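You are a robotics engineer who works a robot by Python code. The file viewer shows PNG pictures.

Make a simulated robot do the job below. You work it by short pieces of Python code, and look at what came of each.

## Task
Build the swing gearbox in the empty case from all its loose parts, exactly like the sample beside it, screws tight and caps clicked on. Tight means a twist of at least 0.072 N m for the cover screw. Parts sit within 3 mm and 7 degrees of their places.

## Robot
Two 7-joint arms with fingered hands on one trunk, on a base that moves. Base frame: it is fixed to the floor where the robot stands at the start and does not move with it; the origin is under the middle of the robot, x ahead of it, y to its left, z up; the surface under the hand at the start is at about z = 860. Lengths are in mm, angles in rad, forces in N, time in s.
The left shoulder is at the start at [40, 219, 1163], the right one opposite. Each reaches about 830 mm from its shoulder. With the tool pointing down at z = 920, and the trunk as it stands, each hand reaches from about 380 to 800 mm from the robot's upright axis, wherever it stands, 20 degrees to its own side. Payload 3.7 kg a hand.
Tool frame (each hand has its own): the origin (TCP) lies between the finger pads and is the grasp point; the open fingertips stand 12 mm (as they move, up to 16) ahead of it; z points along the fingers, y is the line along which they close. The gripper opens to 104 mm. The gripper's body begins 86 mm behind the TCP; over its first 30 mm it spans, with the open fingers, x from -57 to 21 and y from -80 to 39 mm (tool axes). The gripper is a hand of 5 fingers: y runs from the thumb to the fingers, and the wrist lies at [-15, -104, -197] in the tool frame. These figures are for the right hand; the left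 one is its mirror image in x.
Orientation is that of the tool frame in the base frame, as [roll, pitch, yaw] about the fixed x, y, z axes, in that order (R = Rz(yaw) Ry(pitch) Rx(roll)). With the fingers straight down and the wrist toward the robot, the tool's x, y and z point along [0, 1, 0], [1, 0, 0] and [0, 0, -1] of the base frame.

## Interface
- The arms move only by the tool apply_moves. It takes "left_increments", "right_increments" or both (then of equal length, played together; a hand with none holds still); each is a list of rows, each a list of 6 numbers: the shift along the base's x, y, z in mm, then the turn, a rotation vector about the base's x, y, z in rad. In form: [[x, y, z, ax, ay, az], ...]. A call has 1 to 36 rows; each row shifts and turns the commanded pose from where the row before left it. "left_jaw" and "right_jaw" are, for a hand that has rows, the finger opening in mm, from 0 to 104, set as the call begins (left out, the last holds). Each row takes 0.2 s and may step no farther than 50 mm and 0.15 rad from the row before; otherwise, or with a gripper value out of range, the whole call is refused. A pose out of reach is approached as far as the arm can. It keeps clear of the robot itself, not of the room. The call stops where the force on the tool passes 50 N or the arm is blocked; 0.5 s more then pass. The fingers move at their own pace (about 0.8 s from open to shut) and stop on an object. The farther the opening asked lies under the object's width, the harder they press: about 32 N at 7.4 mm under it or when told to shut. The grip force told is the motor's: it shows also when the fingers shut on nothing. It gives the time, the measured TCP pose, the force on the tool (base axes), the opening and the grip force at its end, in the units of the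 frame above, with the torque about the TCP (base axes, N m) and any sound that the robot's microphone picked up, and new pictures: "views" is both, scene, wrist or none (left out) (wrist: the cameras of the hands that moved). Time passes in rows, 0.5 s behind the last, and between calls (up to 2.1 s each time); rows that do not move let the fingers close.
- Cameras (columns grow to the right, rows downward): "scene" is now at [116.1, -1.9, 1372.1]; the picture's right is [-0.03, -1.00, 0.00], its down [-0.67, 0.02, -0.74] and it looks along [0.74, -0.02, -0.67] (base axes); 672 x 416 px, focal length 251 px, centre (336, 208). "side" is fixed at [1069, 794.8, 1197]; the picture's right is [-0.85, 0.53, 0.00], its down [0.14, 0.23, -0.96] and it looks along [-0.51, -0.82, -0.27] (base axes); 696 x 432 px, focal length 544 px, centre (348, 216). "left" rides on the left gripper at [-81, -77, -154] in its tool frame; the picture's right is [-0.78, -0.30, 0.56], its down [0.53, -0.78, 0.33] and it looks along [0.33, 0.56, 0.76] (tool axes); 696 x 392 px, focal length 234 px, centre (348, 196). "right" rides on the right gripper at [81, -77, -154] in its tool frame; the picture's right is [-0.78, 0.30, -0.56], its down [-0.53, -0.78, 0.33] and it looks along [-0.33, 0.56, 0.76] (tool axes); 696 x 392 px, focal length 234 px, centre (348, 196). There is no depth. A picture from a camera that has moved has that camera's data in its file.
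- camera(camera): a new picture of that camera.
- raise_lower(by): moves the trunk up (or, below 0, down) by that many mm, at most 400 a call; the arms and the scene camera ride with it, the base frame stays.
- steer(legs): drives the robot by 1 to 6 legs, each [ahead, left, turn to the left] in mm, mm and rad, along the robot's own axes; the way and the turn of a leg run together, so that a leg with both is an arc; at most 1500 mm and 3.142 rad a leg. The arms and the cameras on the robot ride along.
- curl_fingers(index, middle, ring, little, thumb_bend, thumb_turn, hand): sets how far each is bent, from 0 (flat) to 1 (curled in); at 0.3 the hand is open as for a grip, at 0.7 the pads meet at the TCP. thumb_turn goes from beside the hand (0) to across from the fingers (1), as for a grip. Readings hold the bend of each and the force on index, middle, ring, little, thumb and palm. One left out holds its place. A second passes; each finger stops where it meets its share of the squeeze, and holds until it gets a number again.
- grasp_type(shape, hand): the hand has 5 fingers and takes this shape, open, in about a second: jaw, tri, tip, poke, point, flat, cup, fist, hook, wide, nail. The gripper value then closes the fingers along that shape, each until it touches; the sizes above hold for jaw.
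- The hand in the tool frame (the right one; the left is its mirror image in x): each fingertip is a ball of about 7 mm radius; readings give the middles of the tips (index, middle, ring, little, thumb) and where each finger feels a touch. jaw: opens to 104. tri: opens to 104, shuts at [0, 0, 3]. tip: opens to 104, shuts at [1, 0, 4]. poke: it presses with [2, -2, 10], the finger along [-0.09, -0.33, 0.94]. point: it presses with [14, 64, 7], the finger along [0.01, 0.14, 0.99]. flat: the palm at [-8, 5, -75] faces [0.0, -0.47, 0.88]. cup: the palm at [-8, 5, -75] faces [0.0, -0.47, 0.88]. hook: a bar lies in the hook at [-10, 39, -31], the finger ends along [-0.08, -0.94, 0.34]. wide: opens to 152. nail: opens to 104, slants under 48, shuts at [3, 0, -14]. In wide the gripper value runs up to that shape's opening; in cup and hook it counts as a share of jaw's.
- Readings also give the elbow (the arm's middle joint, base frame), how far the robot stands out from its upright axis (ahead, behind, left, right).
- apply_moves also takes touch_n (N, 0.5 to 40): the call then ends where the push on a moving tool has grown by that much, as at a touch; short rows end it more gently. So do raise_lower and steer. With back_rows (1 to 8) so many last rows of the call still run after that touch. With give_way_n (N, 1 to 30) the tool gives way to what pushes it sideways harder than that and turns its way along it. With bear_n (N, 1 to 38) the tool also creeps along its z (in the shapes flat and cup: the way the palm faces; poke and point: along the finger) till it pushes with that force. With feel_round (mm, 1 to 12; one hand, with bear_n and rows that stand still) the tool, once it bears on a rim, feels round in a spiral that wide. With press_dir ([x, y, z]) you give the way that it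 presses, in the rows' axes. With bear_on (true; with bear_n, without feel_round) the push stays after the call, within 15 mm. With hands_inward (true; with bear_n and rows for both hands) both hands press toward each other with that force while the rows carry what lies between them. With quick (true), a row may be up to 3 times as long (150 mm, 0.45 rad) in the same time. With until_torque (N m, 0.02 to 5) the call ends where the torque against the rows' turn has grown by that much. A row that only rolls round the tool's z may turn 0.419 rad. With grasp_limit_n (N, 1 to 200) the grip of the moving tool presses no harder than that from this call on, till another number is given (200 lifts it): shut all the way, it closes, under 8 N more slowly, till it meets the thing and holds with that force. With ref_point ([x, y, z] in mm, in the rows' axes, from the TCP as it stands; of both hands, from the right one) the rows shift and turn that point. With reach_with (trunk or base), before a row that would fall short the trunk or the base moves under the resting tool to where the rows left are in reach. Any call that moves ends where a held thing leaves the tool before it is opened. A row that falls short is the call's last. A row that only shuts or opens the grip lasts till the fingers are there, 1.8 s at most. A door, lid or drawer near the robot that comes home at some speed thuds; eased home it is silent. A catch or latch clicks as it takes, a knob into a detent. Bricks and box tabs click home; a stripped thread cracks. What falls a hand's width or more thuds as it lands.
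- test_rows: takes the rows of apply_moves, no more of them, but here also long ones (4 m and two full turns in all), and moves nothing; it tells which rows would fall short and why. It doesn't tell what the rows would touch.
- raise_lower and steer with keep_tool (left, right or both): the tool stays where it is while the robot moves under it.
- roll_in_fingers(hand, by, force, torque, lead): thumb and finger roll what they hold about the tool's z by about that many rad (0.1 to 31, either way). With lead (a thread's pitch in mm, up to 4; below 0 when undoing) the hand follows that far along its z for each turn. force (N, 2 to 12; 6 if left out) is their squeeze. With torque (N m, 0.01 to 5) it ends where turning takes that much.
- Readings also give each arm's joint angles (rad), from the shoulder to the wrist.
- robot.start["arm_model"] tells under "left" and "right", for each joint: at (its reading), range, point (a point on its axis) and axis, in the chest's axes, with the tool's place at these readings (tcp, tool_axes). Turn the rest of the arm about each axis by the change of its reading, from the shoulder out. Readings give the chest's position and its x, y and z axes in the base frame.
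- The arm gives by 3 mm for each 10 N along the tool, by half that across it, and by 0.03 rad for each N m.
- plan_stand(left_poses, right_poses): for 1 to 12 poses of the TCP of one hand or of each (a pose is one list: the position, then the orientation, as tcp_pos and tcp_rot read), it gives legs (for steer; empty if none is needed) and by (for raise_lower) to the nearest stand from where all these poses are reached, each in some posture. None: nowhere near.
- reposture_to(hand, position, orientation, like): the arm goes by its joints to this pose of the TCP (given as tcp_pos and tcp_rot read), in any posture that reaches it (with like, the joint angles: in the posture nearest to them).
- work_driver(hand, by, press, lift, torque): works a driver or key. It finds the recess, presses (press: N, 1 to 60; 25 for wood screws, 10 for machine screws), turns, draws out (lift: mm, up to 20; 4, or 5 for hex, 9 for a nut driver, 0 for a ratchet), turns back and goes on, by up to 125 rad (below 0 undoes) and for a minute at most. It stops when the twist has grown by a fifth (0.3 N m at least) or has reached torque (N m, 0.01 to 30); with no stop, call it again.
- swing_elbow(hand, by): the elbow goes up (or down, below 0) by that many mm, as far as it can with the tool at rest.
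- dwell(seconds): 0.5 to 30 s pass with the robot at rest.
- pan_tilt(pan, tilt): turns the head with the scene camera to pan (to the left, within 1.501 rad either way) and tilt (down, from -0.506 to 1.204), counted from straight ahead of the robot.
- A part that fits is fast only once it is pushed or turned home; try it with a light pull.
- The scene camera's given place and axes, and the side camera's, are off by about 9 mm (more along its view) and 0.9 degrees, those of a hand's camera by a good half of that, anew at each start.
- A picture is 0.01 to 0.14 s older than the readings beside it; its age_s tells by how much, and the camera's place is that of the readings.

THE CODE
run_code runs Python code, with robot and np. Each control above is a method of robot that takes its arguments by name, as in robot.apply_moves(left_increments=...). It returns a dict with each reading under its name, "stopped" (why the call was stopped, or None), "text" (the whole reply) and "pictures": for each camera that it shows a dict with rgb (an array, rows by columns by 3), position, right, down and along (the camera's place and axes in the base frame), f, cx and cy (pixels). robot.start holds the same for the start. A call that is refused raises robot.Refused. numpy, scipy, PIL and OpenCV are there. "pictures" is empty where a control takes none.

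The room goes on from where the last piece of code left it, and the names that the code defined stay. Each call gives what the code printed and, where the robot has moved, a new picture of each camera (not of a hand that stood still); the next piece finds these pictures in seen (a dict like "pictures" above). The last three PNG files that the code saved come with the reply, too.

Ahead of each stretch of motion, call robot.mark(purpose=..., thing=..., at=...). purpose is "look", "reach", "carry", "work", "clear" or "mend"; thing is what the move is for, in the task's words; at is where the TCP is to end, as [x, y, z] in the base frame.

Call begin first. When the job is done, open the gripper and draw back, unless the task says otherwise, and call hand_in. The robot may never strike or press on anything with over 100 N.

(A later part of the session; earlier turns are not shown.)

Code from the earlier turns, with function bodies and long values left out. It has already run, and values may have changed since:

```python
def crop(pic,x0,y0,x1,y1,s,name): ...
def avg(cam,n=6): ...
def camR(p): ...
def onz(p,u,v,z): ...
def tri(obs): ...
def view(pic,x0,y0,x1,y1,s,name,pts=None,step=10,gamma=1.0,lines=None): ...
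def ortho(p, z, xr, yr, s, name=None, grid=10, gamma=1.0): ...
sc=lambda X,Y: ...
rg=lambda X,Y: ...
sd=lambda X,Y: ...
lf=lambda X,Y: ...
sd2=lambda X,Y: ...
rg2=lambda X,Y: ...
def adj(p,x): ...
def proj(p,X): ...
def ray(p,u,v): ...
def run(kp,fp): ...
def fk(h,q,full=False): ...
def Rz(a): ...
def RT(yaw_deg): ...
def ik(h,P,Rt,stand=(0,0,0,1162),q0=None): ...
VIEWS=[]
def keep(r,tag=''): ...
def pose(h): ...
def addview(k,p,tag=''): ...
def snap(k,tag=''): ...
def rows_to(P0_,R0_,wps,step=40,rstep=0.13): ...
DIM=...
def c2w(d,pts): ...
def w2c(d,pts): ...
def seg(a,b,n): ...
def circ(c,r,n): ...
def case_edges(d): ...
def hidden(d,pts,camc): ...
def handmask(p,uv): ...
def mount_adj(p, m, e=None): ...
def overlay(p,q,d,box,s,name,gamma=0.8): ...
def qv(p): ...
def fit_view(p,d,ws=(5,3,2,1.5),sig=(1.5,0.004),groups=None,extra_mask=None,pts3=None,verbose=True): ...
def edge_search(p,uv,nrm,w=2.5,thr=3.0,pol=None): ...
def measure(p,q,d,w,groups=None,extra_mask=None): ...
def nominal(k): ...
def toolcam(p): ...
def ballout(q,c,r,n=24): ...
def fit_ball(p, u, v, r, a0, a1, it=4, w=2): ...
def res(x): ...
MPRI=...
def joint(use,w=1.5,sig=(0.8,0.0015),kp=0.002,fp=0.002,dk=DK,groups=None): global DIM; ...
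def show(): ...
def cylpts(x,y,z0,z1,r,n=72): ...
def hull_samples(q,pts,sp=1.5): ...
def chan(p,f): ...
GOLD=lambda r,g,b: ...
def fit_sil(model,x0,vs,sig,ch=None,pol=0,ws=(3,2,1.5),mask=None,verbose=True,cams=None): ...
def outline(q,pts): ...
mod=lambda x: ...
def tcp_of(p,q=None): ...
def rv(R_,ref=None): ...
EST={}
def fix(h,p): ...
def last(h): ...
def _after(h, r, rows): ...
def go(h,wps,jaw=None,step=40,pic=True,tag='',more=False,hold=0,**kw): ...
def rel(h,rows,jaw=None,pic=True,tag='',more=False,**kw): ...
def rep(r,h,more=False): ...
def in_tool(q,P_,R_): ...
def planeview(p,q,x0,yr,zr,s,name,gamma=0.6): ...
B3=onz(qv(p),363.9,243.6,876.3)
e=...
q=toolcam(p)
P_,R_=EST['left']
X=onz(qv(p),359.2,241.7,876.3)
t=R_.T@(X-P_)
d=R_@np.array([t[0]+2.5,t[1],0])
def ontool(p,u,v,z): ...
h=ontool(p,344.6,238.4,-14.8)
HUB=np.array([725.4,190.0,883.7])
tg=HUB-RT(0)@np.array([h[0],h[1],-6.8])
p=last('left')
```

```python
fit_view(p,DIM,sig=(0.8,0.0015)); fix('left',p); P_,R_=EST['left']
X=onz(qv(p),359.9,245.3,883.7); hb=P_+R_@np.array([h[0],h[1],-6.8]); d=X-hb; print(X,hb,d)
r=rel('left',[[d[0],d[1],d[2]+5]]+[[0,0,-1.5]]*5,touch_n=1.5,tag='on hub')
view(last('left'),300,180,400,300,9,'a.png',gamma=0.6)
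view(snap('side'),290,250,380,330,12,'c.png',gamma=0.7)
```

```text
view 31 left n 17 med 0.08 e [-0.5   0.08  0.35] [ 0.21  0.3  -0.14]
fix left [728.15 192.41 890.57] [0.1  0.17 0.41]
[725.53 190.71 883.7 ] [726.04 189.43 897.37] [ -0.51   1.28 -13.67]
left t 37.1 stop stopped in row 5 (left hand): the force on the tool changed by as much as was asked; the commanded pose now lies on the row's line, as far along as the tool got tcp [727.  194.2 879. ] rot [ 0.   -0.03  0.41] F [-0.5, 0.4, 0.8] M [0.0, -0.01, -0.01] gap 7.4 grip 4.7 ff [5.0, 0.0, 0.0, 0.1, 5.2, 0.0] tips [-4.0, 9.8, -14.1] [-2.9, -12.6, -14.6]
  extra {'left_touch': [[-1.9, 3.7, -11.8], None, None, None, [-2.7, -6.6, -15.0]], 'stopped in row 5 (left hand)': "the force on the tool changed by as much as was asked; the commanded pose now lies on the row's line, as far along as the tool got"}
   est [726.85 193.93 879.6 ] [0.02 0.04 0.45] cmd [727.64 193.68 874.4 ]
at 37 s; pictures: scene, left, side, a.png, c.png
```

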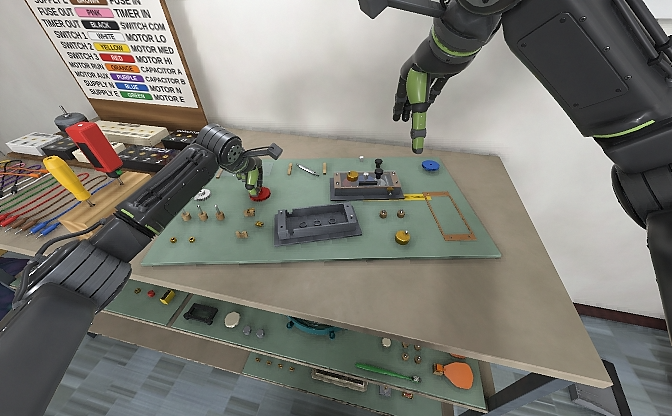

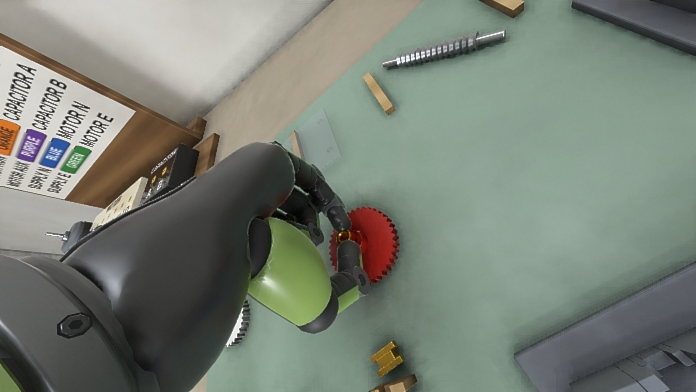

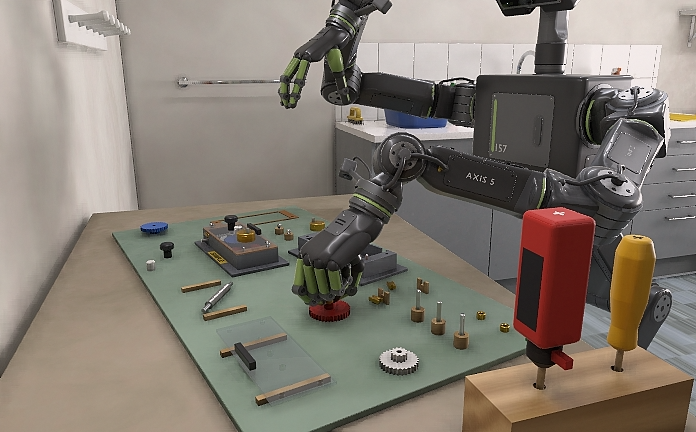

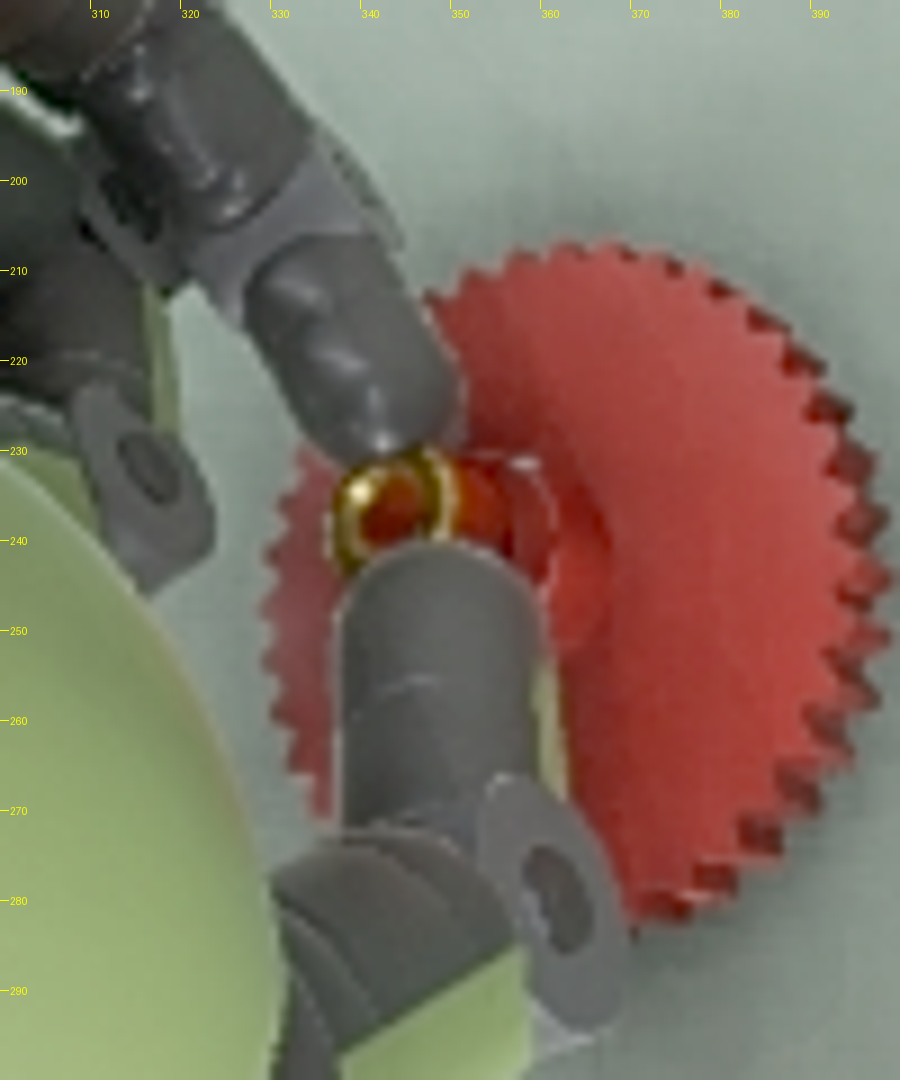

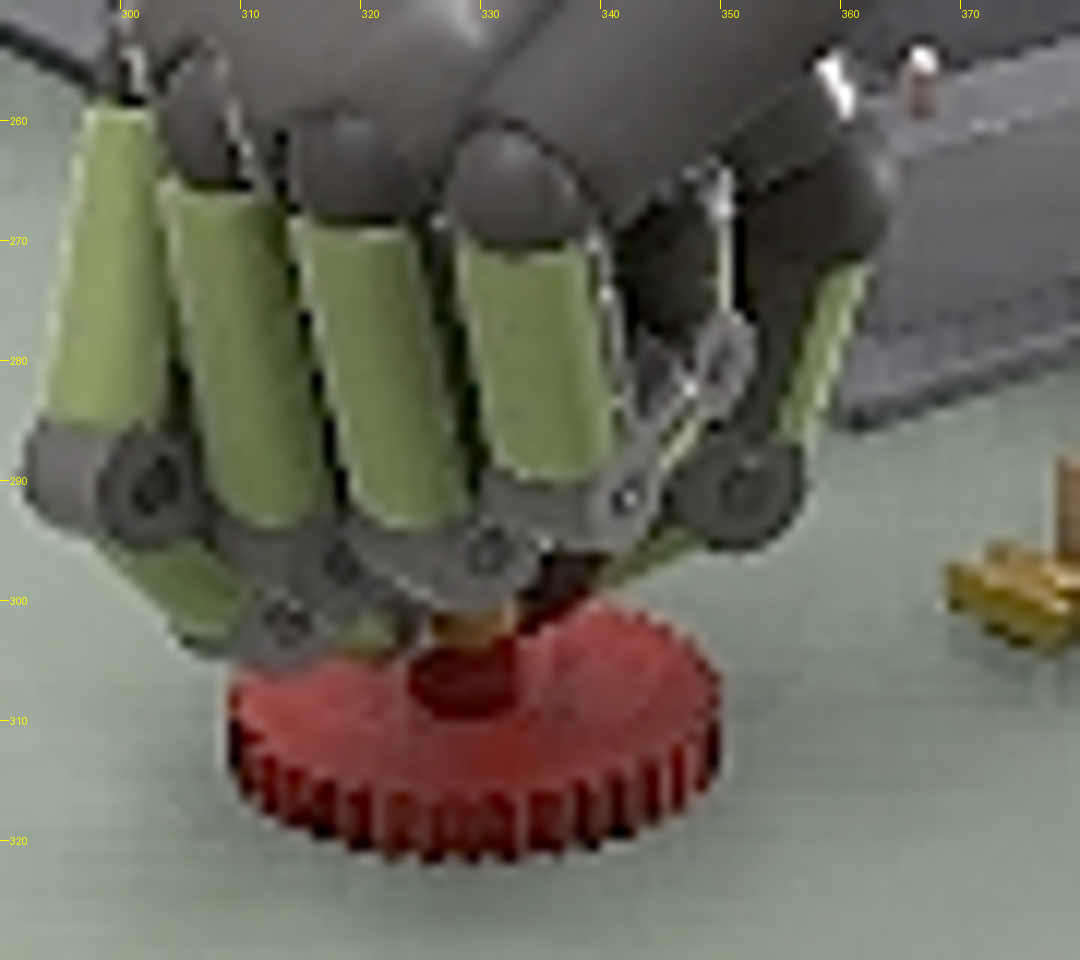

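```python
robot.mark(purpose='clear',thing='first bushing',at=[726,191,909])
r=rel('left',[[0,0,0],[0,0,0],[0,0,0],[0,0,4],[0,0,10],[-0.7,-1,8],[-0.8,-1.5,7]],jaw=24,pic=False)
robot.mark(purpose='reach',thing='first bushing',at=[725,191,893])
r=keep(robot.grasp_type(shape='tip',hand='left'))
r=rel('left',[[0,0,0]]*6+[[0,0,-1.5]]*2,jaw=26,grasp_limit_n=20,tag='tip over hub')
p=last('left');q=toolcam(p)
view(p,310,190,410,300,9,'a.png',gamma=0.7,lines=[ballout(q,p['tips'][j],7) for j in(0,4)])
view(snap('side'),290,250,380,330,12,'c.png',gamma=0.7)
```

```text
left t 39.6 stop None tcp [726.3 191.6 907.3] rot [ 0.   -0.03  0.41] F [-0.3, -0.1, 0.2] M [0.02, -0.04, -0.03] gap 24.9 grip 0.1 ff [0.0, 0.0, 0.0, 0.0, 0.0, 0.0] tips [-1.7, 19.6, -14.1] [-1.9, -20.4, -14.9]
   est [725.83 191.52 907.95] [0.01 0.   0.43] cmd [725.35 191.43 908.6 ]
left t 44.0 stop None tcp [726.3 192.5 905. ] rot [ 0.   -0.03  0.41] F [0.1, -0.3, -0.3] M [-0.02, 0.01, 0.0] gap 26.7 grip 0.1 ff [0.1, 0.0, 0.0, 0.0, 0.0, 0.1] tips [-0.2, 20.2, 3.6] [0.8, -21.0, 3.5]
   est [726.29 191.42 905.02] [0.01 0.04 0.42] cmd [725.83 191.52 904.95]
at 44 s; pictures: scene, left, side, a.png, c.png
```

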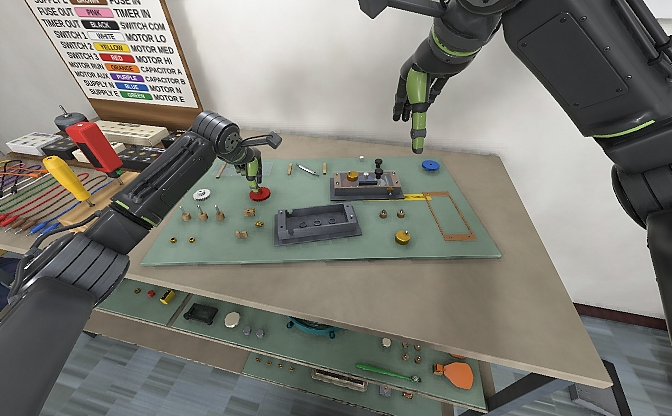

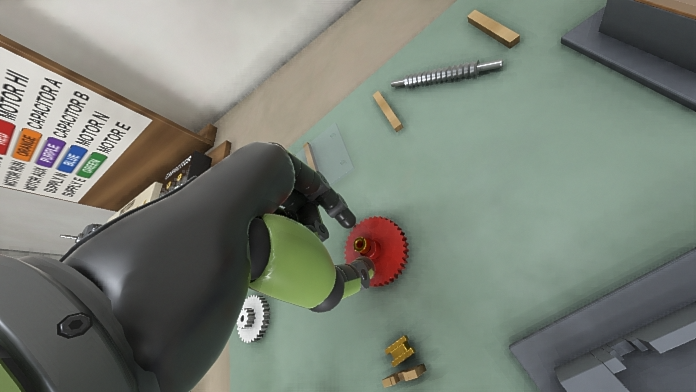

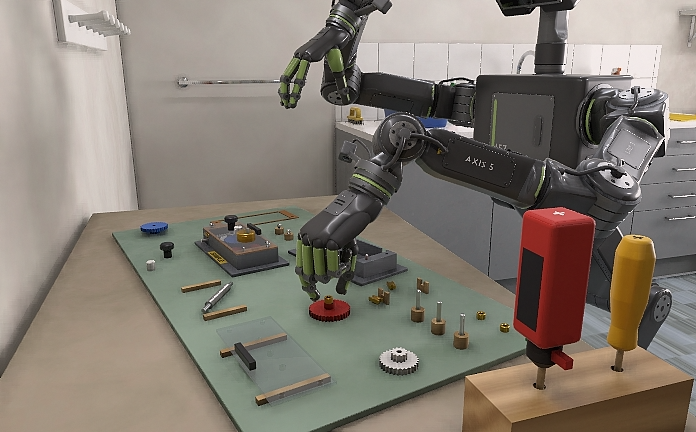

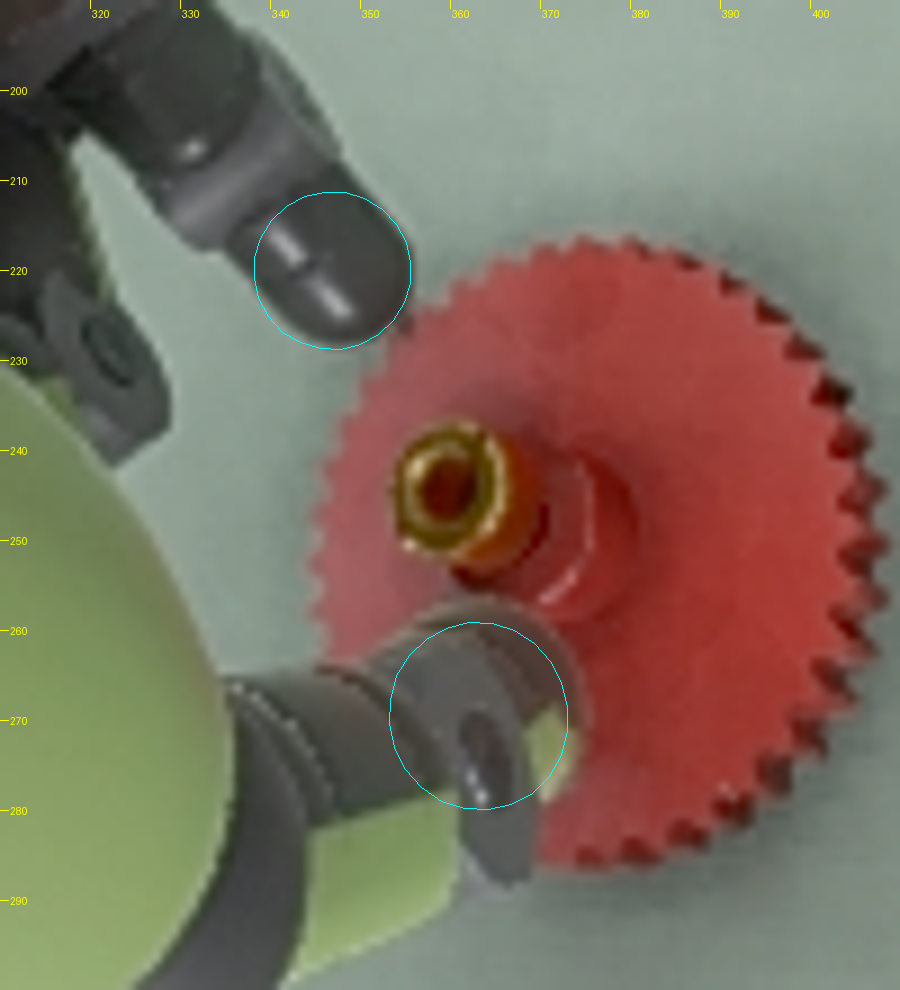

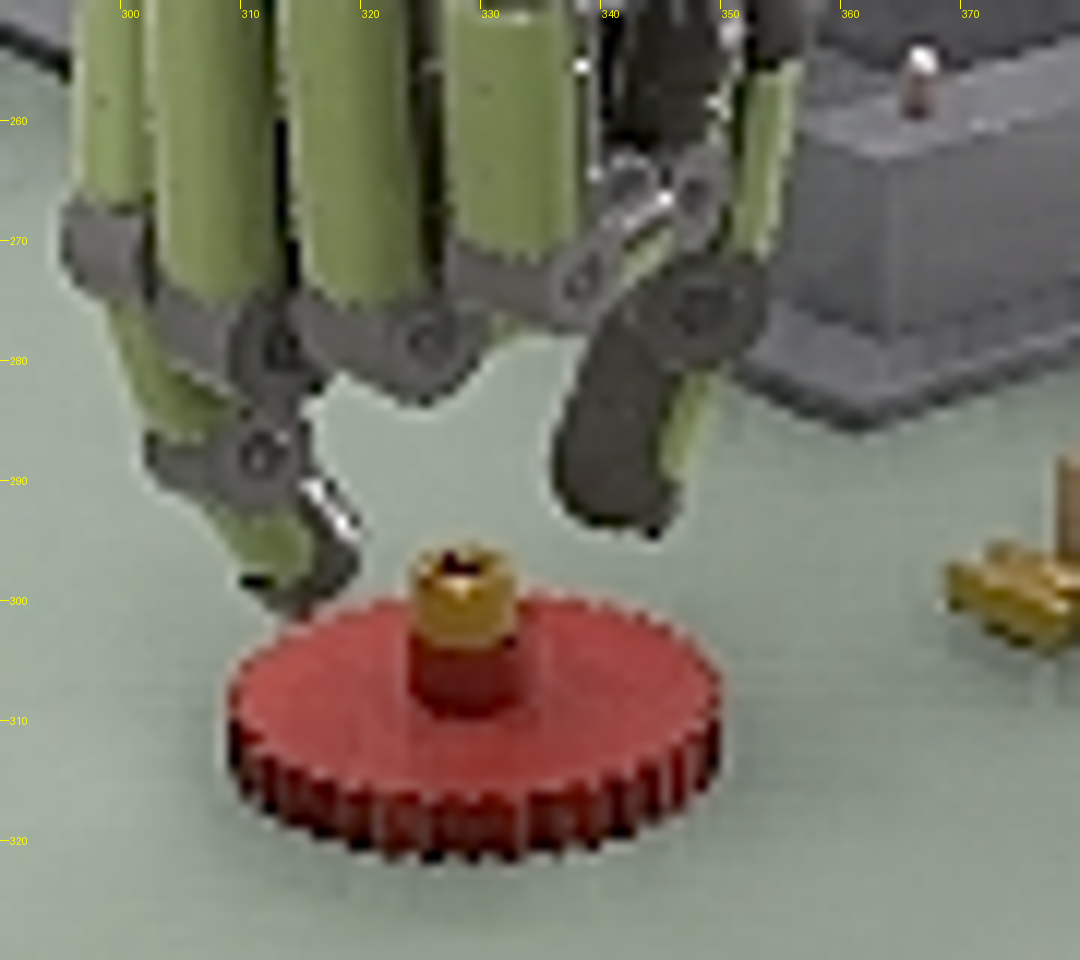

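```python
fit_view(p,DIM,sig=(0.8,0.0015)); fix('left',p); P_,R_=EST['left']
X,e=tri([(qv(p),359.8,244.3),(qv(VIEWS[1]),328.6,297.0)]); print(X,e)
X=onz(qv(p),359.8,244.3,892.5); print(X)
tg=X+[0,0,-2.8]-R_@np.array([-0.5,-0.6,3.5]); print(tg)
r=go('left',[([tg[0],tg[1],tg[2]+5],None,8),(tg,None,3)],tag='at hub bushing',hold=1)
view(last('left'),310,190,410,300,9,'a.png',gamma=0.7)
r=rel('left',[[0,0,0]]*4,jaw=0,grasp_limit_n=4,tag='tip shut')
view(last('left'),310,190,410,300,9,'b.png',gamma=0.7)
view(snap('side'),290,250,380,330,12,'c.png',gamma=0.7)
```

```text
view 35 left n 29 med 0.14 e [0.38 0.2  1.25] [ 0.34 -0.75  0.07]
fix left [727.39 190.47 906.46] [0.05 0.12 0.4 ]
[728.65 192.01 892.43] [[-0.0, 0.1], [-0.0, -0.0]]
[728.65 191.95 892.5 ]
[729.26 192.45 893.2 ]
left t 45.7 stop None tcp [727.6 195.  891.2] rot [ 0.   -0.03  0.41] F [0.2, -0.1, 1.2] M [0.01, 0.01, 0.05] gap 26.7 grip 0.1 ff [0.0, 0.0, 0.1, 0.0, 0.0, 0.0] tips [-0.2, 20.2, 3.6] [0.8, -21.0, 3.5]
   est [728.47 193.43 892.12] [0.04 0.1  0.42] cmd [729.26 192.45 893.2 ]
left t 47.5 stop None tcp [727.3 194.8 891.9] rot [ 0.   -0.03  0.41] F [0.6, -0.3, 1.8] M [-0.03, 0.02, -0.04] gap 8.0 grip 4.1 ff [3.5, 0.0, 0.0, 0.2, 3.0, 0.0] tips [-0.5, 10.2, 4.1] [0.1, -11.5, 3.4]
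  extra {'left_mean force': [-0.02, 0.13, 0.57], 'left_touch': [[-2.1, 6.2, 6.7], None, None, None, [-2.4, -6.1, 6.0]], 'right_mean force': [-0.02, -0.31, -0.07]}
   est [727.78 193.75 892.28] [0.03 0.1  0.43] cmd [728.47 193.43 892.12]
at 48 s; pictures: scene, left, side, a.png, b.png, c.png
```

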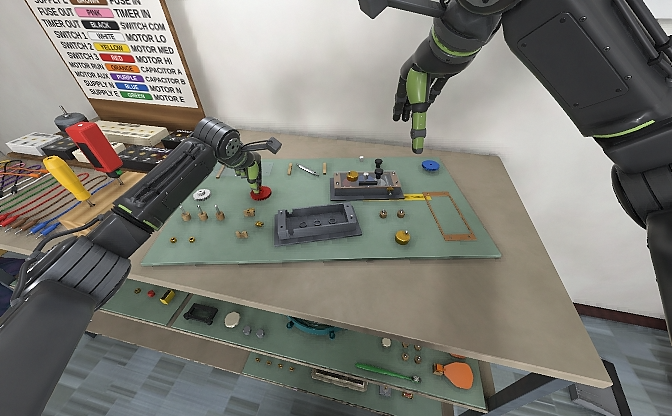

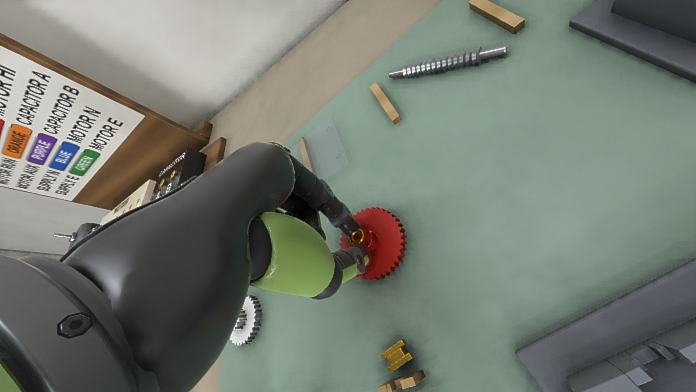

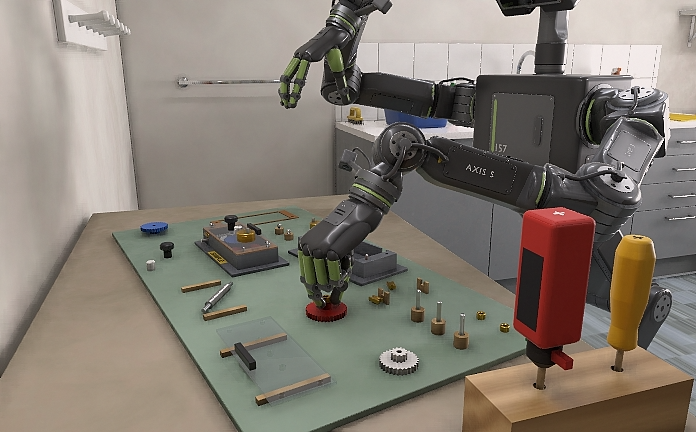

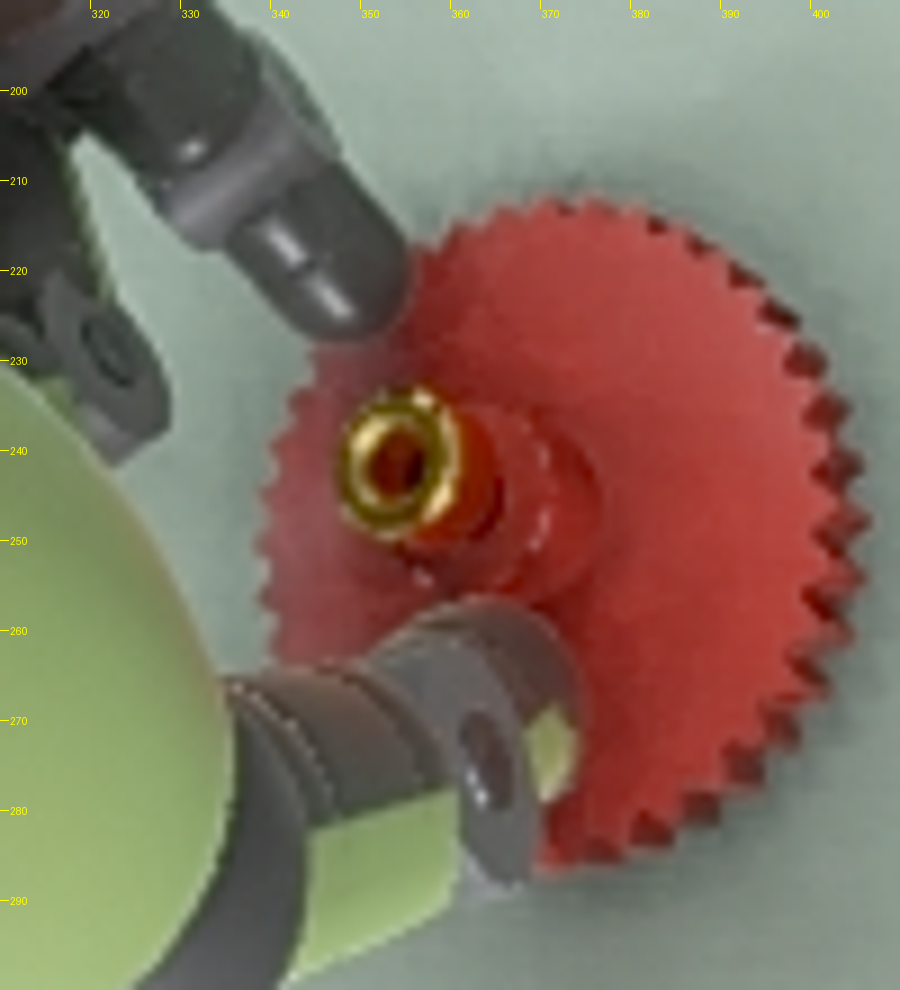

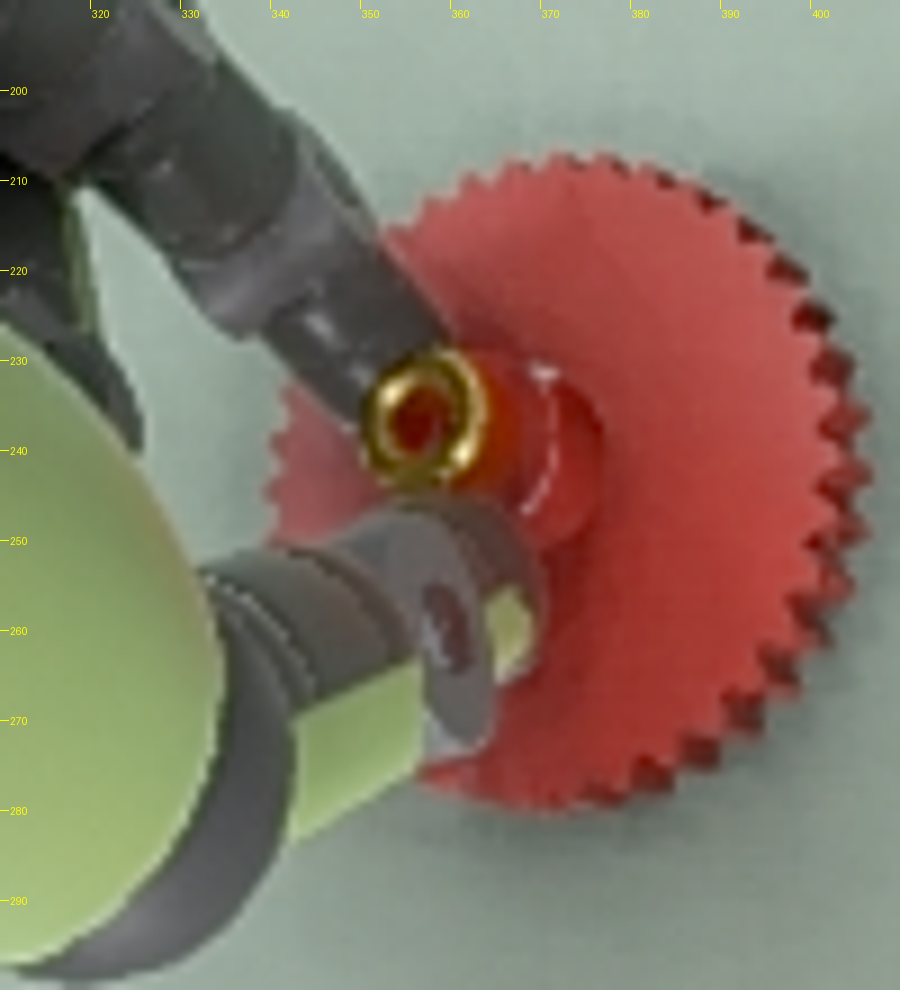

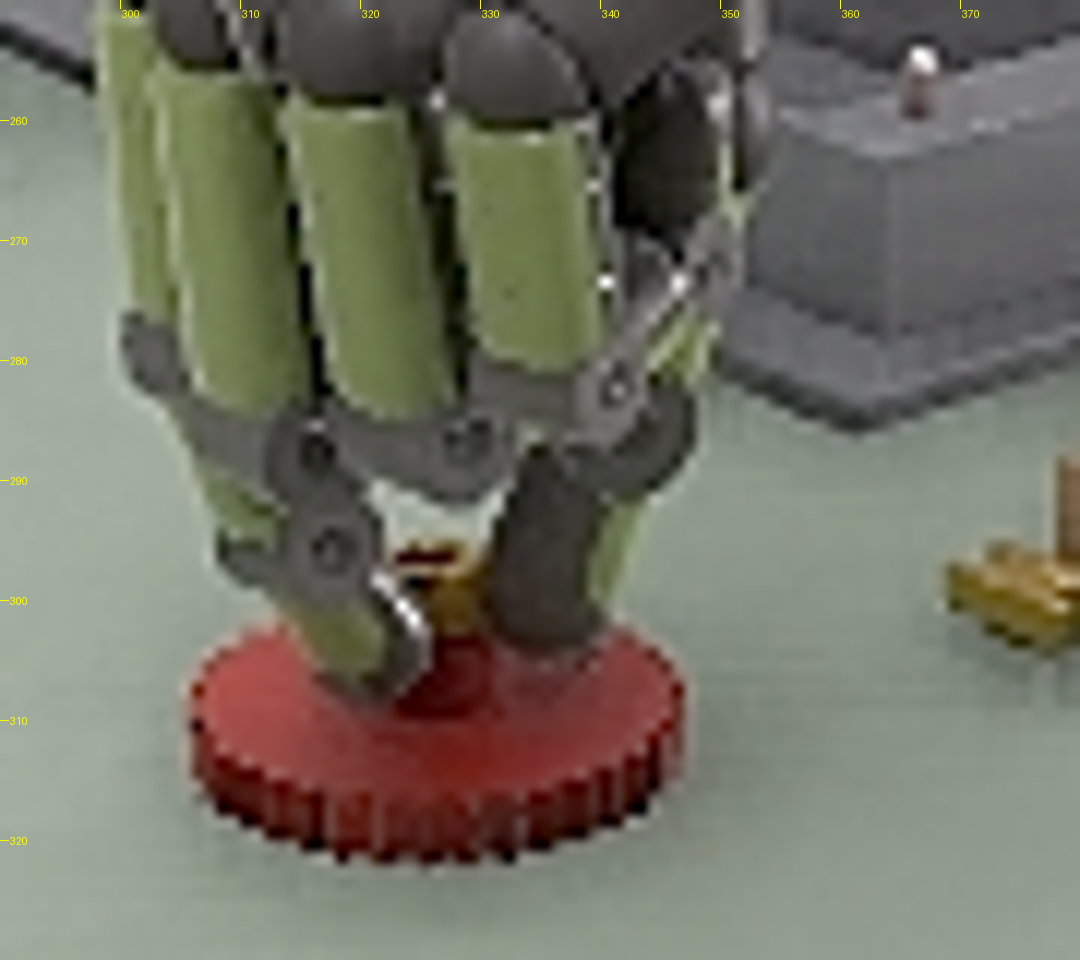

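```python
MPRI['left']=(np.array([-2.35,1.0,12.3]),np.array([.3,.3,.3]))
USE=[1,2,3,5,6,7,9,14,24]
o=joint(USE,1.5); show()
p=last('left'); hb=ontool(p,356.8,237,-1.7); print(hb)
robot.mark(purpose='mend',thing='first bushing',at=[730,191,895])
P_,R_=EST['left']; d=R_@np.array([hb[0]+0.8,hb[1]+0.6,-2.6]); print(d)
r=rel('left',[[0,0,0],[0,0,0.5],[d[0],d[1],d[2]-0.5]],jaw=24,grasp_limit_n=20,tag='re-open')
p=last('left');q=toolcam(p)
view(p,310,190,410,300,9,'a.png',gamma=0.7,lines=[ballout(q,p['tips'][j],7) for j in(0,4)])
```

```text
{'cx': 601.464, 'cy': 26.465, 'th': 0.14, 'zt': 900.002, 'hw': 37.013, 'hl': 90.338, 'ihw': 33.113, 'ihl': 72.392, 'bw': 52.162, 'bl': 102.334, 'db': 26.58, 'dr': 21.159, 'r1': 33.128, 'r2': -2.062, 'r3': -39.17, 'ro': 9.407, 'ha': 22.072, 'hb': 81.255, 'hr': 2.691, 'df': 26.0}
side [-1.38 -3.22  3.83 -5.52  1.87 -1.98  0.   -0.02]
left [-2.31  1.04 12.3  -2.66  1.7  -4.07  0.06  0.01]
right [ 1.79 -4.87  0.36  2.49  3.91  3.22 -0.2   0.03]
[-5.77  0.76 -1.7 ]
[ 1.4  -4.96  2.6 ]
left t 49.1 stop None tcp [729.6 188.9 894.2] rot [ 0.06 -0.03  0.41] F [0.1, 0.2, 0.1] M [0.01, 0.0, 0.0] gap 25.4 grip 0.0 ff [0.0, 0.0, 0.0, 0.1, 0.1, 0.0] tips [0.3, 19.1, 4.8] [0.0, -19.8, 3.3]
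   est [729.24 188.36 895.  ] [0.03 0.09 0.41] cmd [729.19 188.79 894.87]
at 49 s; pictures: scene, left, side, a.png
```

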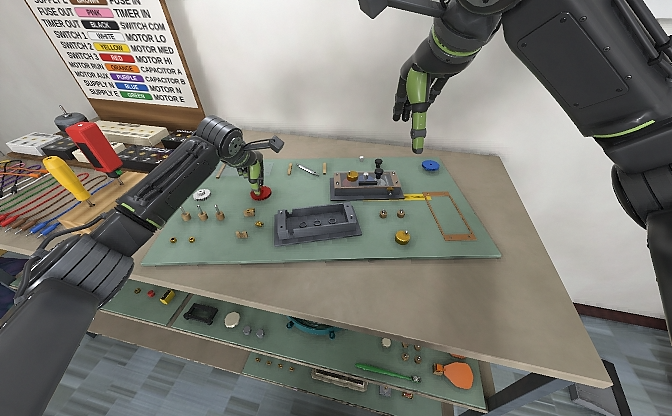

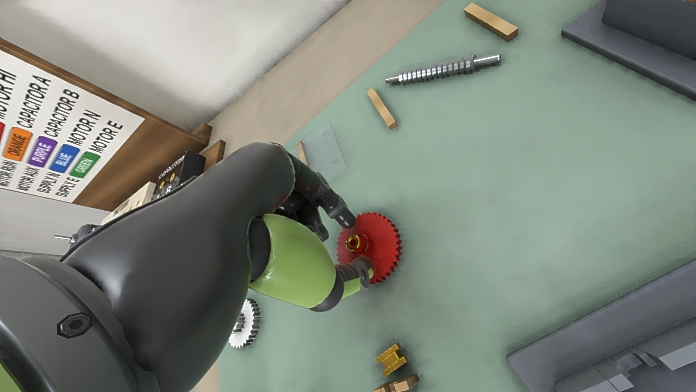

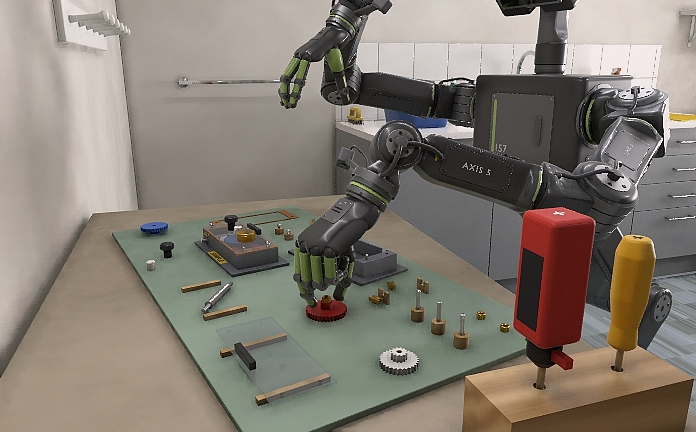

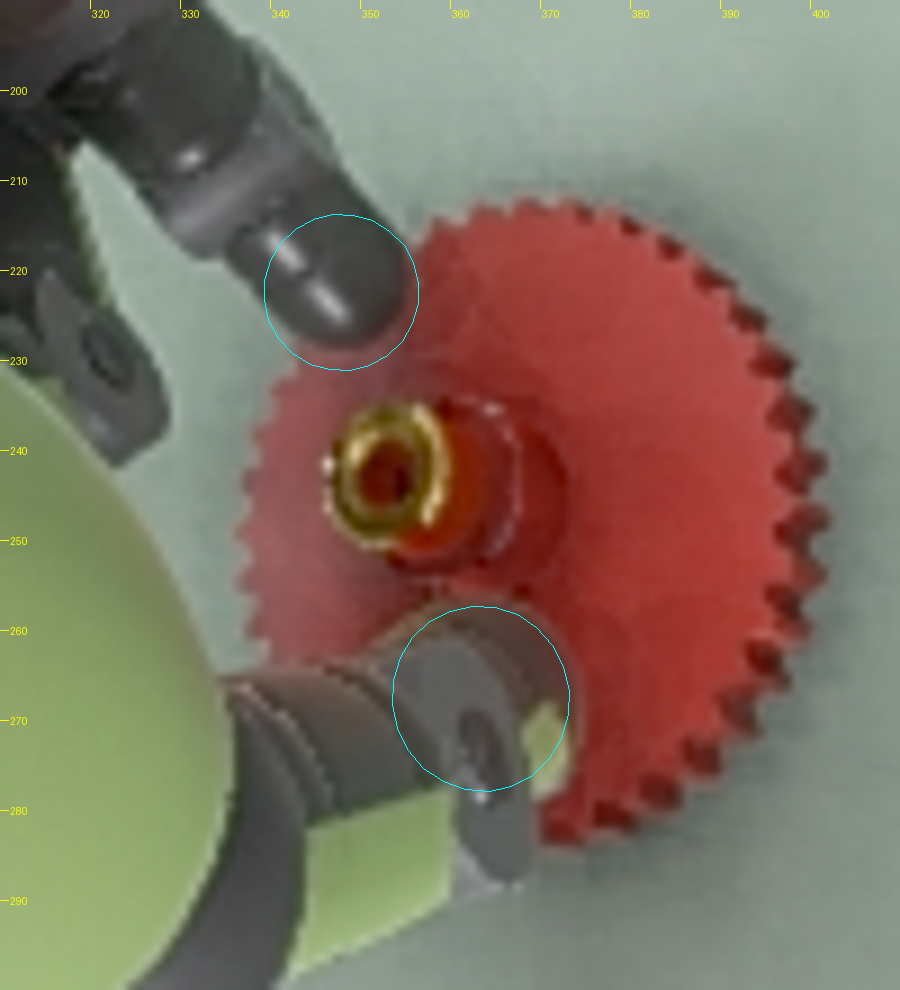

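```python
hb=ontool(p,352.7,243,0.8); print(hb)
robot.mark(purpose='reach',thing='first bushing',at=[729,189,895])
r=rel('left',[[0,0,0]]*4,jaw=0,grasp_limit_n=4,tag='tip shut')
view(last('left'),310,190,410,300,9,'a.png',gamma=0.7)
robot.mark(purpose='carry',thing='first bushing',at=[729,189,900])
r=rel('left',[[0,0,2],[0,0,3],[0,0,0],[0,0,0]],tag='tip lift')
view(last('left'),310,190,410,300,9,'b.png',gamma=0.7)
view(snap('side'),290,250,380,330,12,'c.png',gamma=0.7)
```

```text
[ 0.33 -0.46  0.8 ]
left t 50.9 stop None tcp [729.8 189.8 894.7] rot [ 0.   -0.03  0.41] F [-0.6, 0.1, 0.6] M [0.02, 0.07, 0.01] gap 7.8 grip 4.1 ff [4.4, 0.1, 0.1, 0.0, 4.3, 0.0] tips [-1.3, 9.6, 3.2] [0.3, -12.8, 3.1]
  extra {'left_mean force': [-0.06, 0.13, 0.07], 'left_touch': [[-0.1, 4.8, 3.3], None, None, None, [-0.5, -7.4, 3.3]], 'right_mean force': [0.22, 0.03, 0.33]}
   est [729.54 188.75 895.04] [0.02 0.07 0.41] cmd [729.24 188.36 895.  ]
left t 51.8 stop None tcp [728.2 190.1 899.7] rot [ 0.   -0.03  0.41] F [0.3, 0.0, 0.6] M [0.02, 0.02, -0.04] gap 7.8 grip 3.7 ff [4.2, 0.1, 0.1, 0.1, 4.2, 0.0] tips [-1.3, 9.6, 3.2] [0.3, -12.8, 3.1]
  extra {'left_mean force': [0.23, -0.3, -0.17], 'left_touch': [[0.1, 5.0, 4.4], None, None, None, [-1.3, -6.9, 3.3]], 'right_mean force': [-0.15, -0.03, -0.04]}
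   est [728.99 188.58 900.07] [0.01 0.04 0.41] cmd [729.54 188.75 900.04]
at 52 s; pictures: scene, left, side, a.png, b.png, c.png
```

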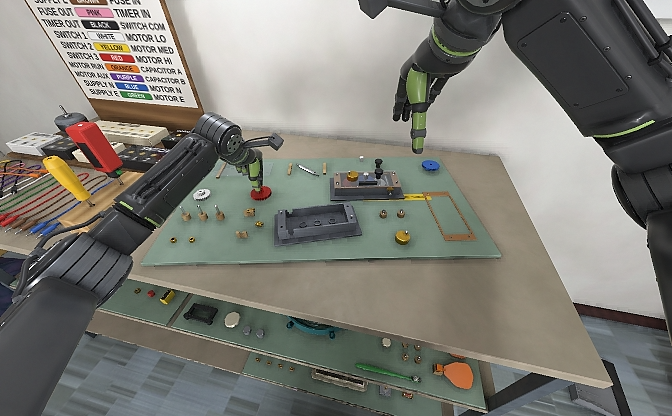

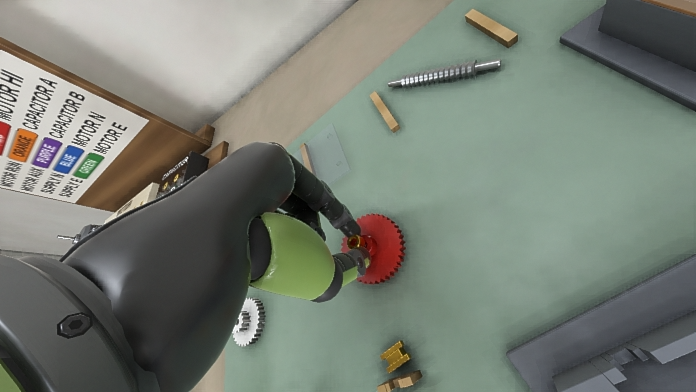

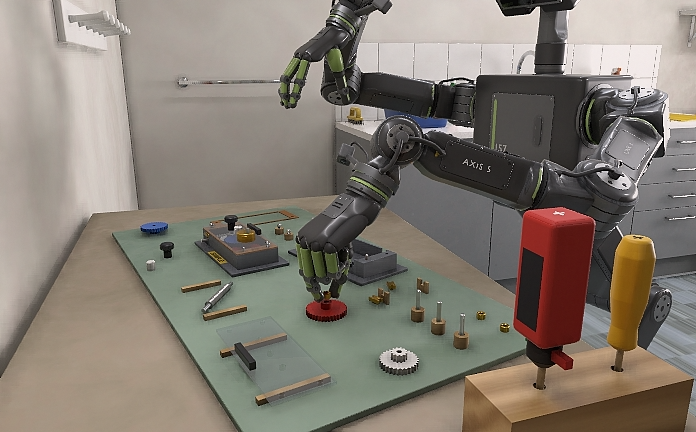

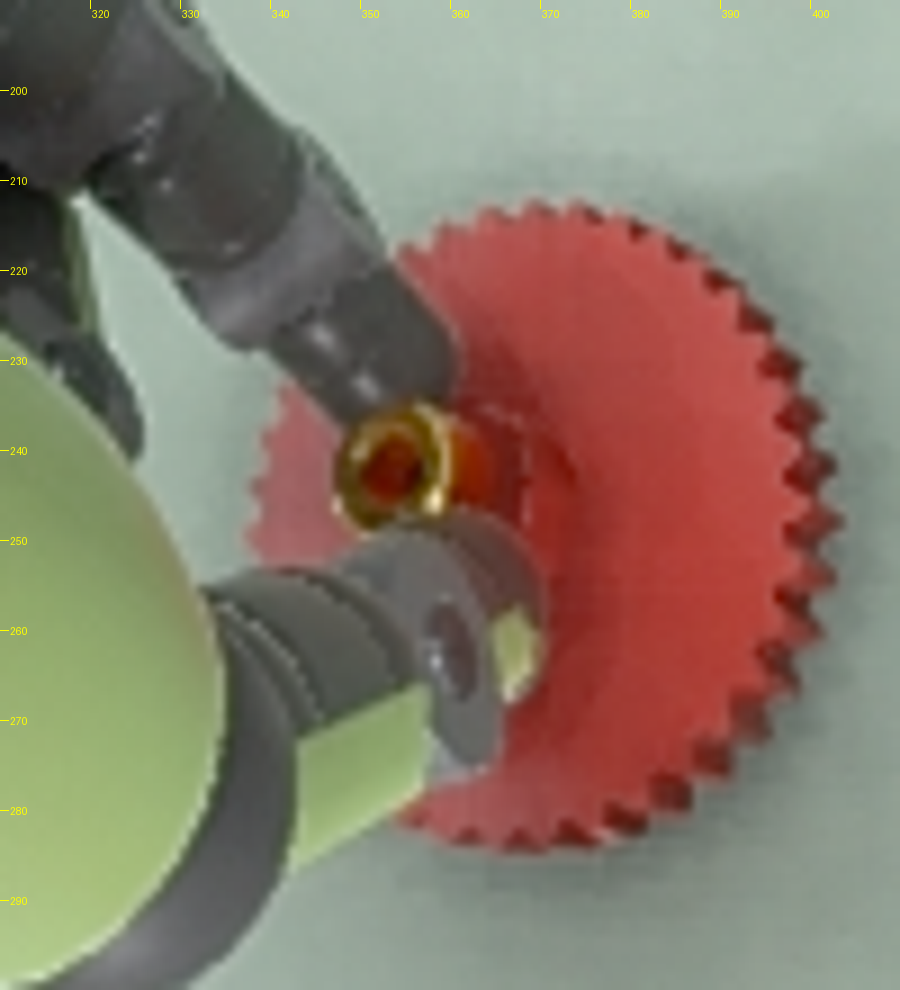

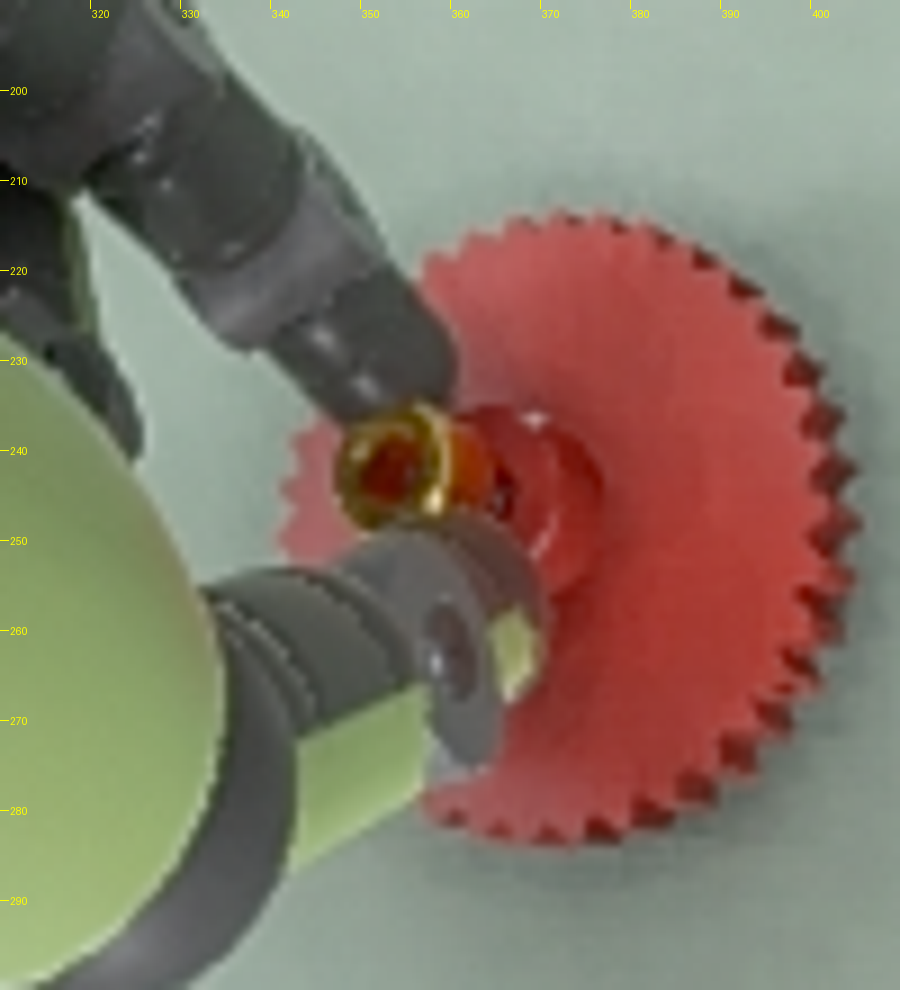

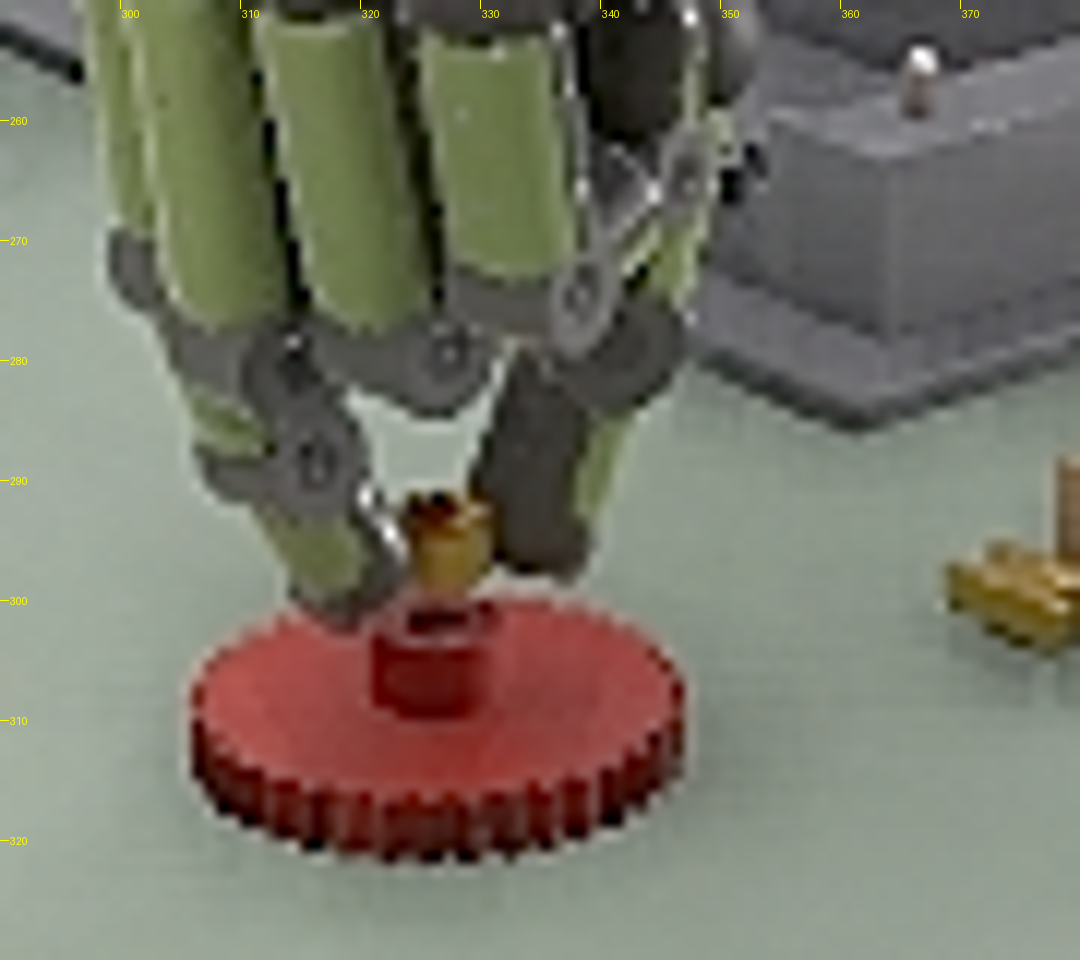

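```python
p=last('left'); hb=ontool(p,353.4,242.3,0.7); HB=np.array([hb[0],hb[1],8.7]); print(HB)
def ring(k,dz=0): return c2w(DIM,[0,DIM['r%d'%k],-DIM['dr']+dz])[0]
Rg=RT(-45); tg=ring(2)-Rg@HB; print(tg)
robot.mark(purpose='carry',thing='first bushing',at=tg.round().tolist())
r=go('left',[([722,178,925],RT(-5),30),(tg+[12,18,45],RT(-42),38),(tg+[0,0,28],Rg,28),(tg+[0,0,9],None,12)],tag='over ring2',hold=1)
p=last('left'); fit_view(p,DIM,sig=(0.8,0.0015)); fix('left',p)
overlay(p,qv(p),DIM,(270,100,520,392),4,'a.png')
view(p,320,205,400,285,11,'b.png',gamma=0.7)
view(snap('side'),290,190,420,290,9,'c.png',gamma=0.7)
```

```text
[-0.47 -0.31  8.7 ]
[602.3   24.53 887.54]
left t 53.6 stop stopped in row 7 (left hand): the held thing left the tool; the commanded pose is now the measured one tcp [630.5  62.8 931.3] rot [  0.2    0.03 -36.54] F [-1.1, 0.1, 0.1] M [-0.02, 0.01, -0.01] gap 0.2 grip 4.3 ff [0.1, 0.0, 0.0, 0.0, 0.0, 0.0] tips [-2.2, 3.4, 4.2] [-0.2, -9.4, 4.7]
  extra {'stopped in row 7 (left hand)': 'the held thing left the tool; the commanded pose is now the measured one'}
   est [630.74  63.18 931.25] [  0.21   0.02 -36.52] cmd [602.3   24.53 896.54]
view 44 left n 288 med 0.16 e [-0.15 -1.24 -0.06] [ 0.02  0.12 -0.95]
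fix left [630.83  62.22 931.13] [  0.22   0.   -36.56]
at 54 s; pictures: scene, left, side, a.png, b.png, c.png
```

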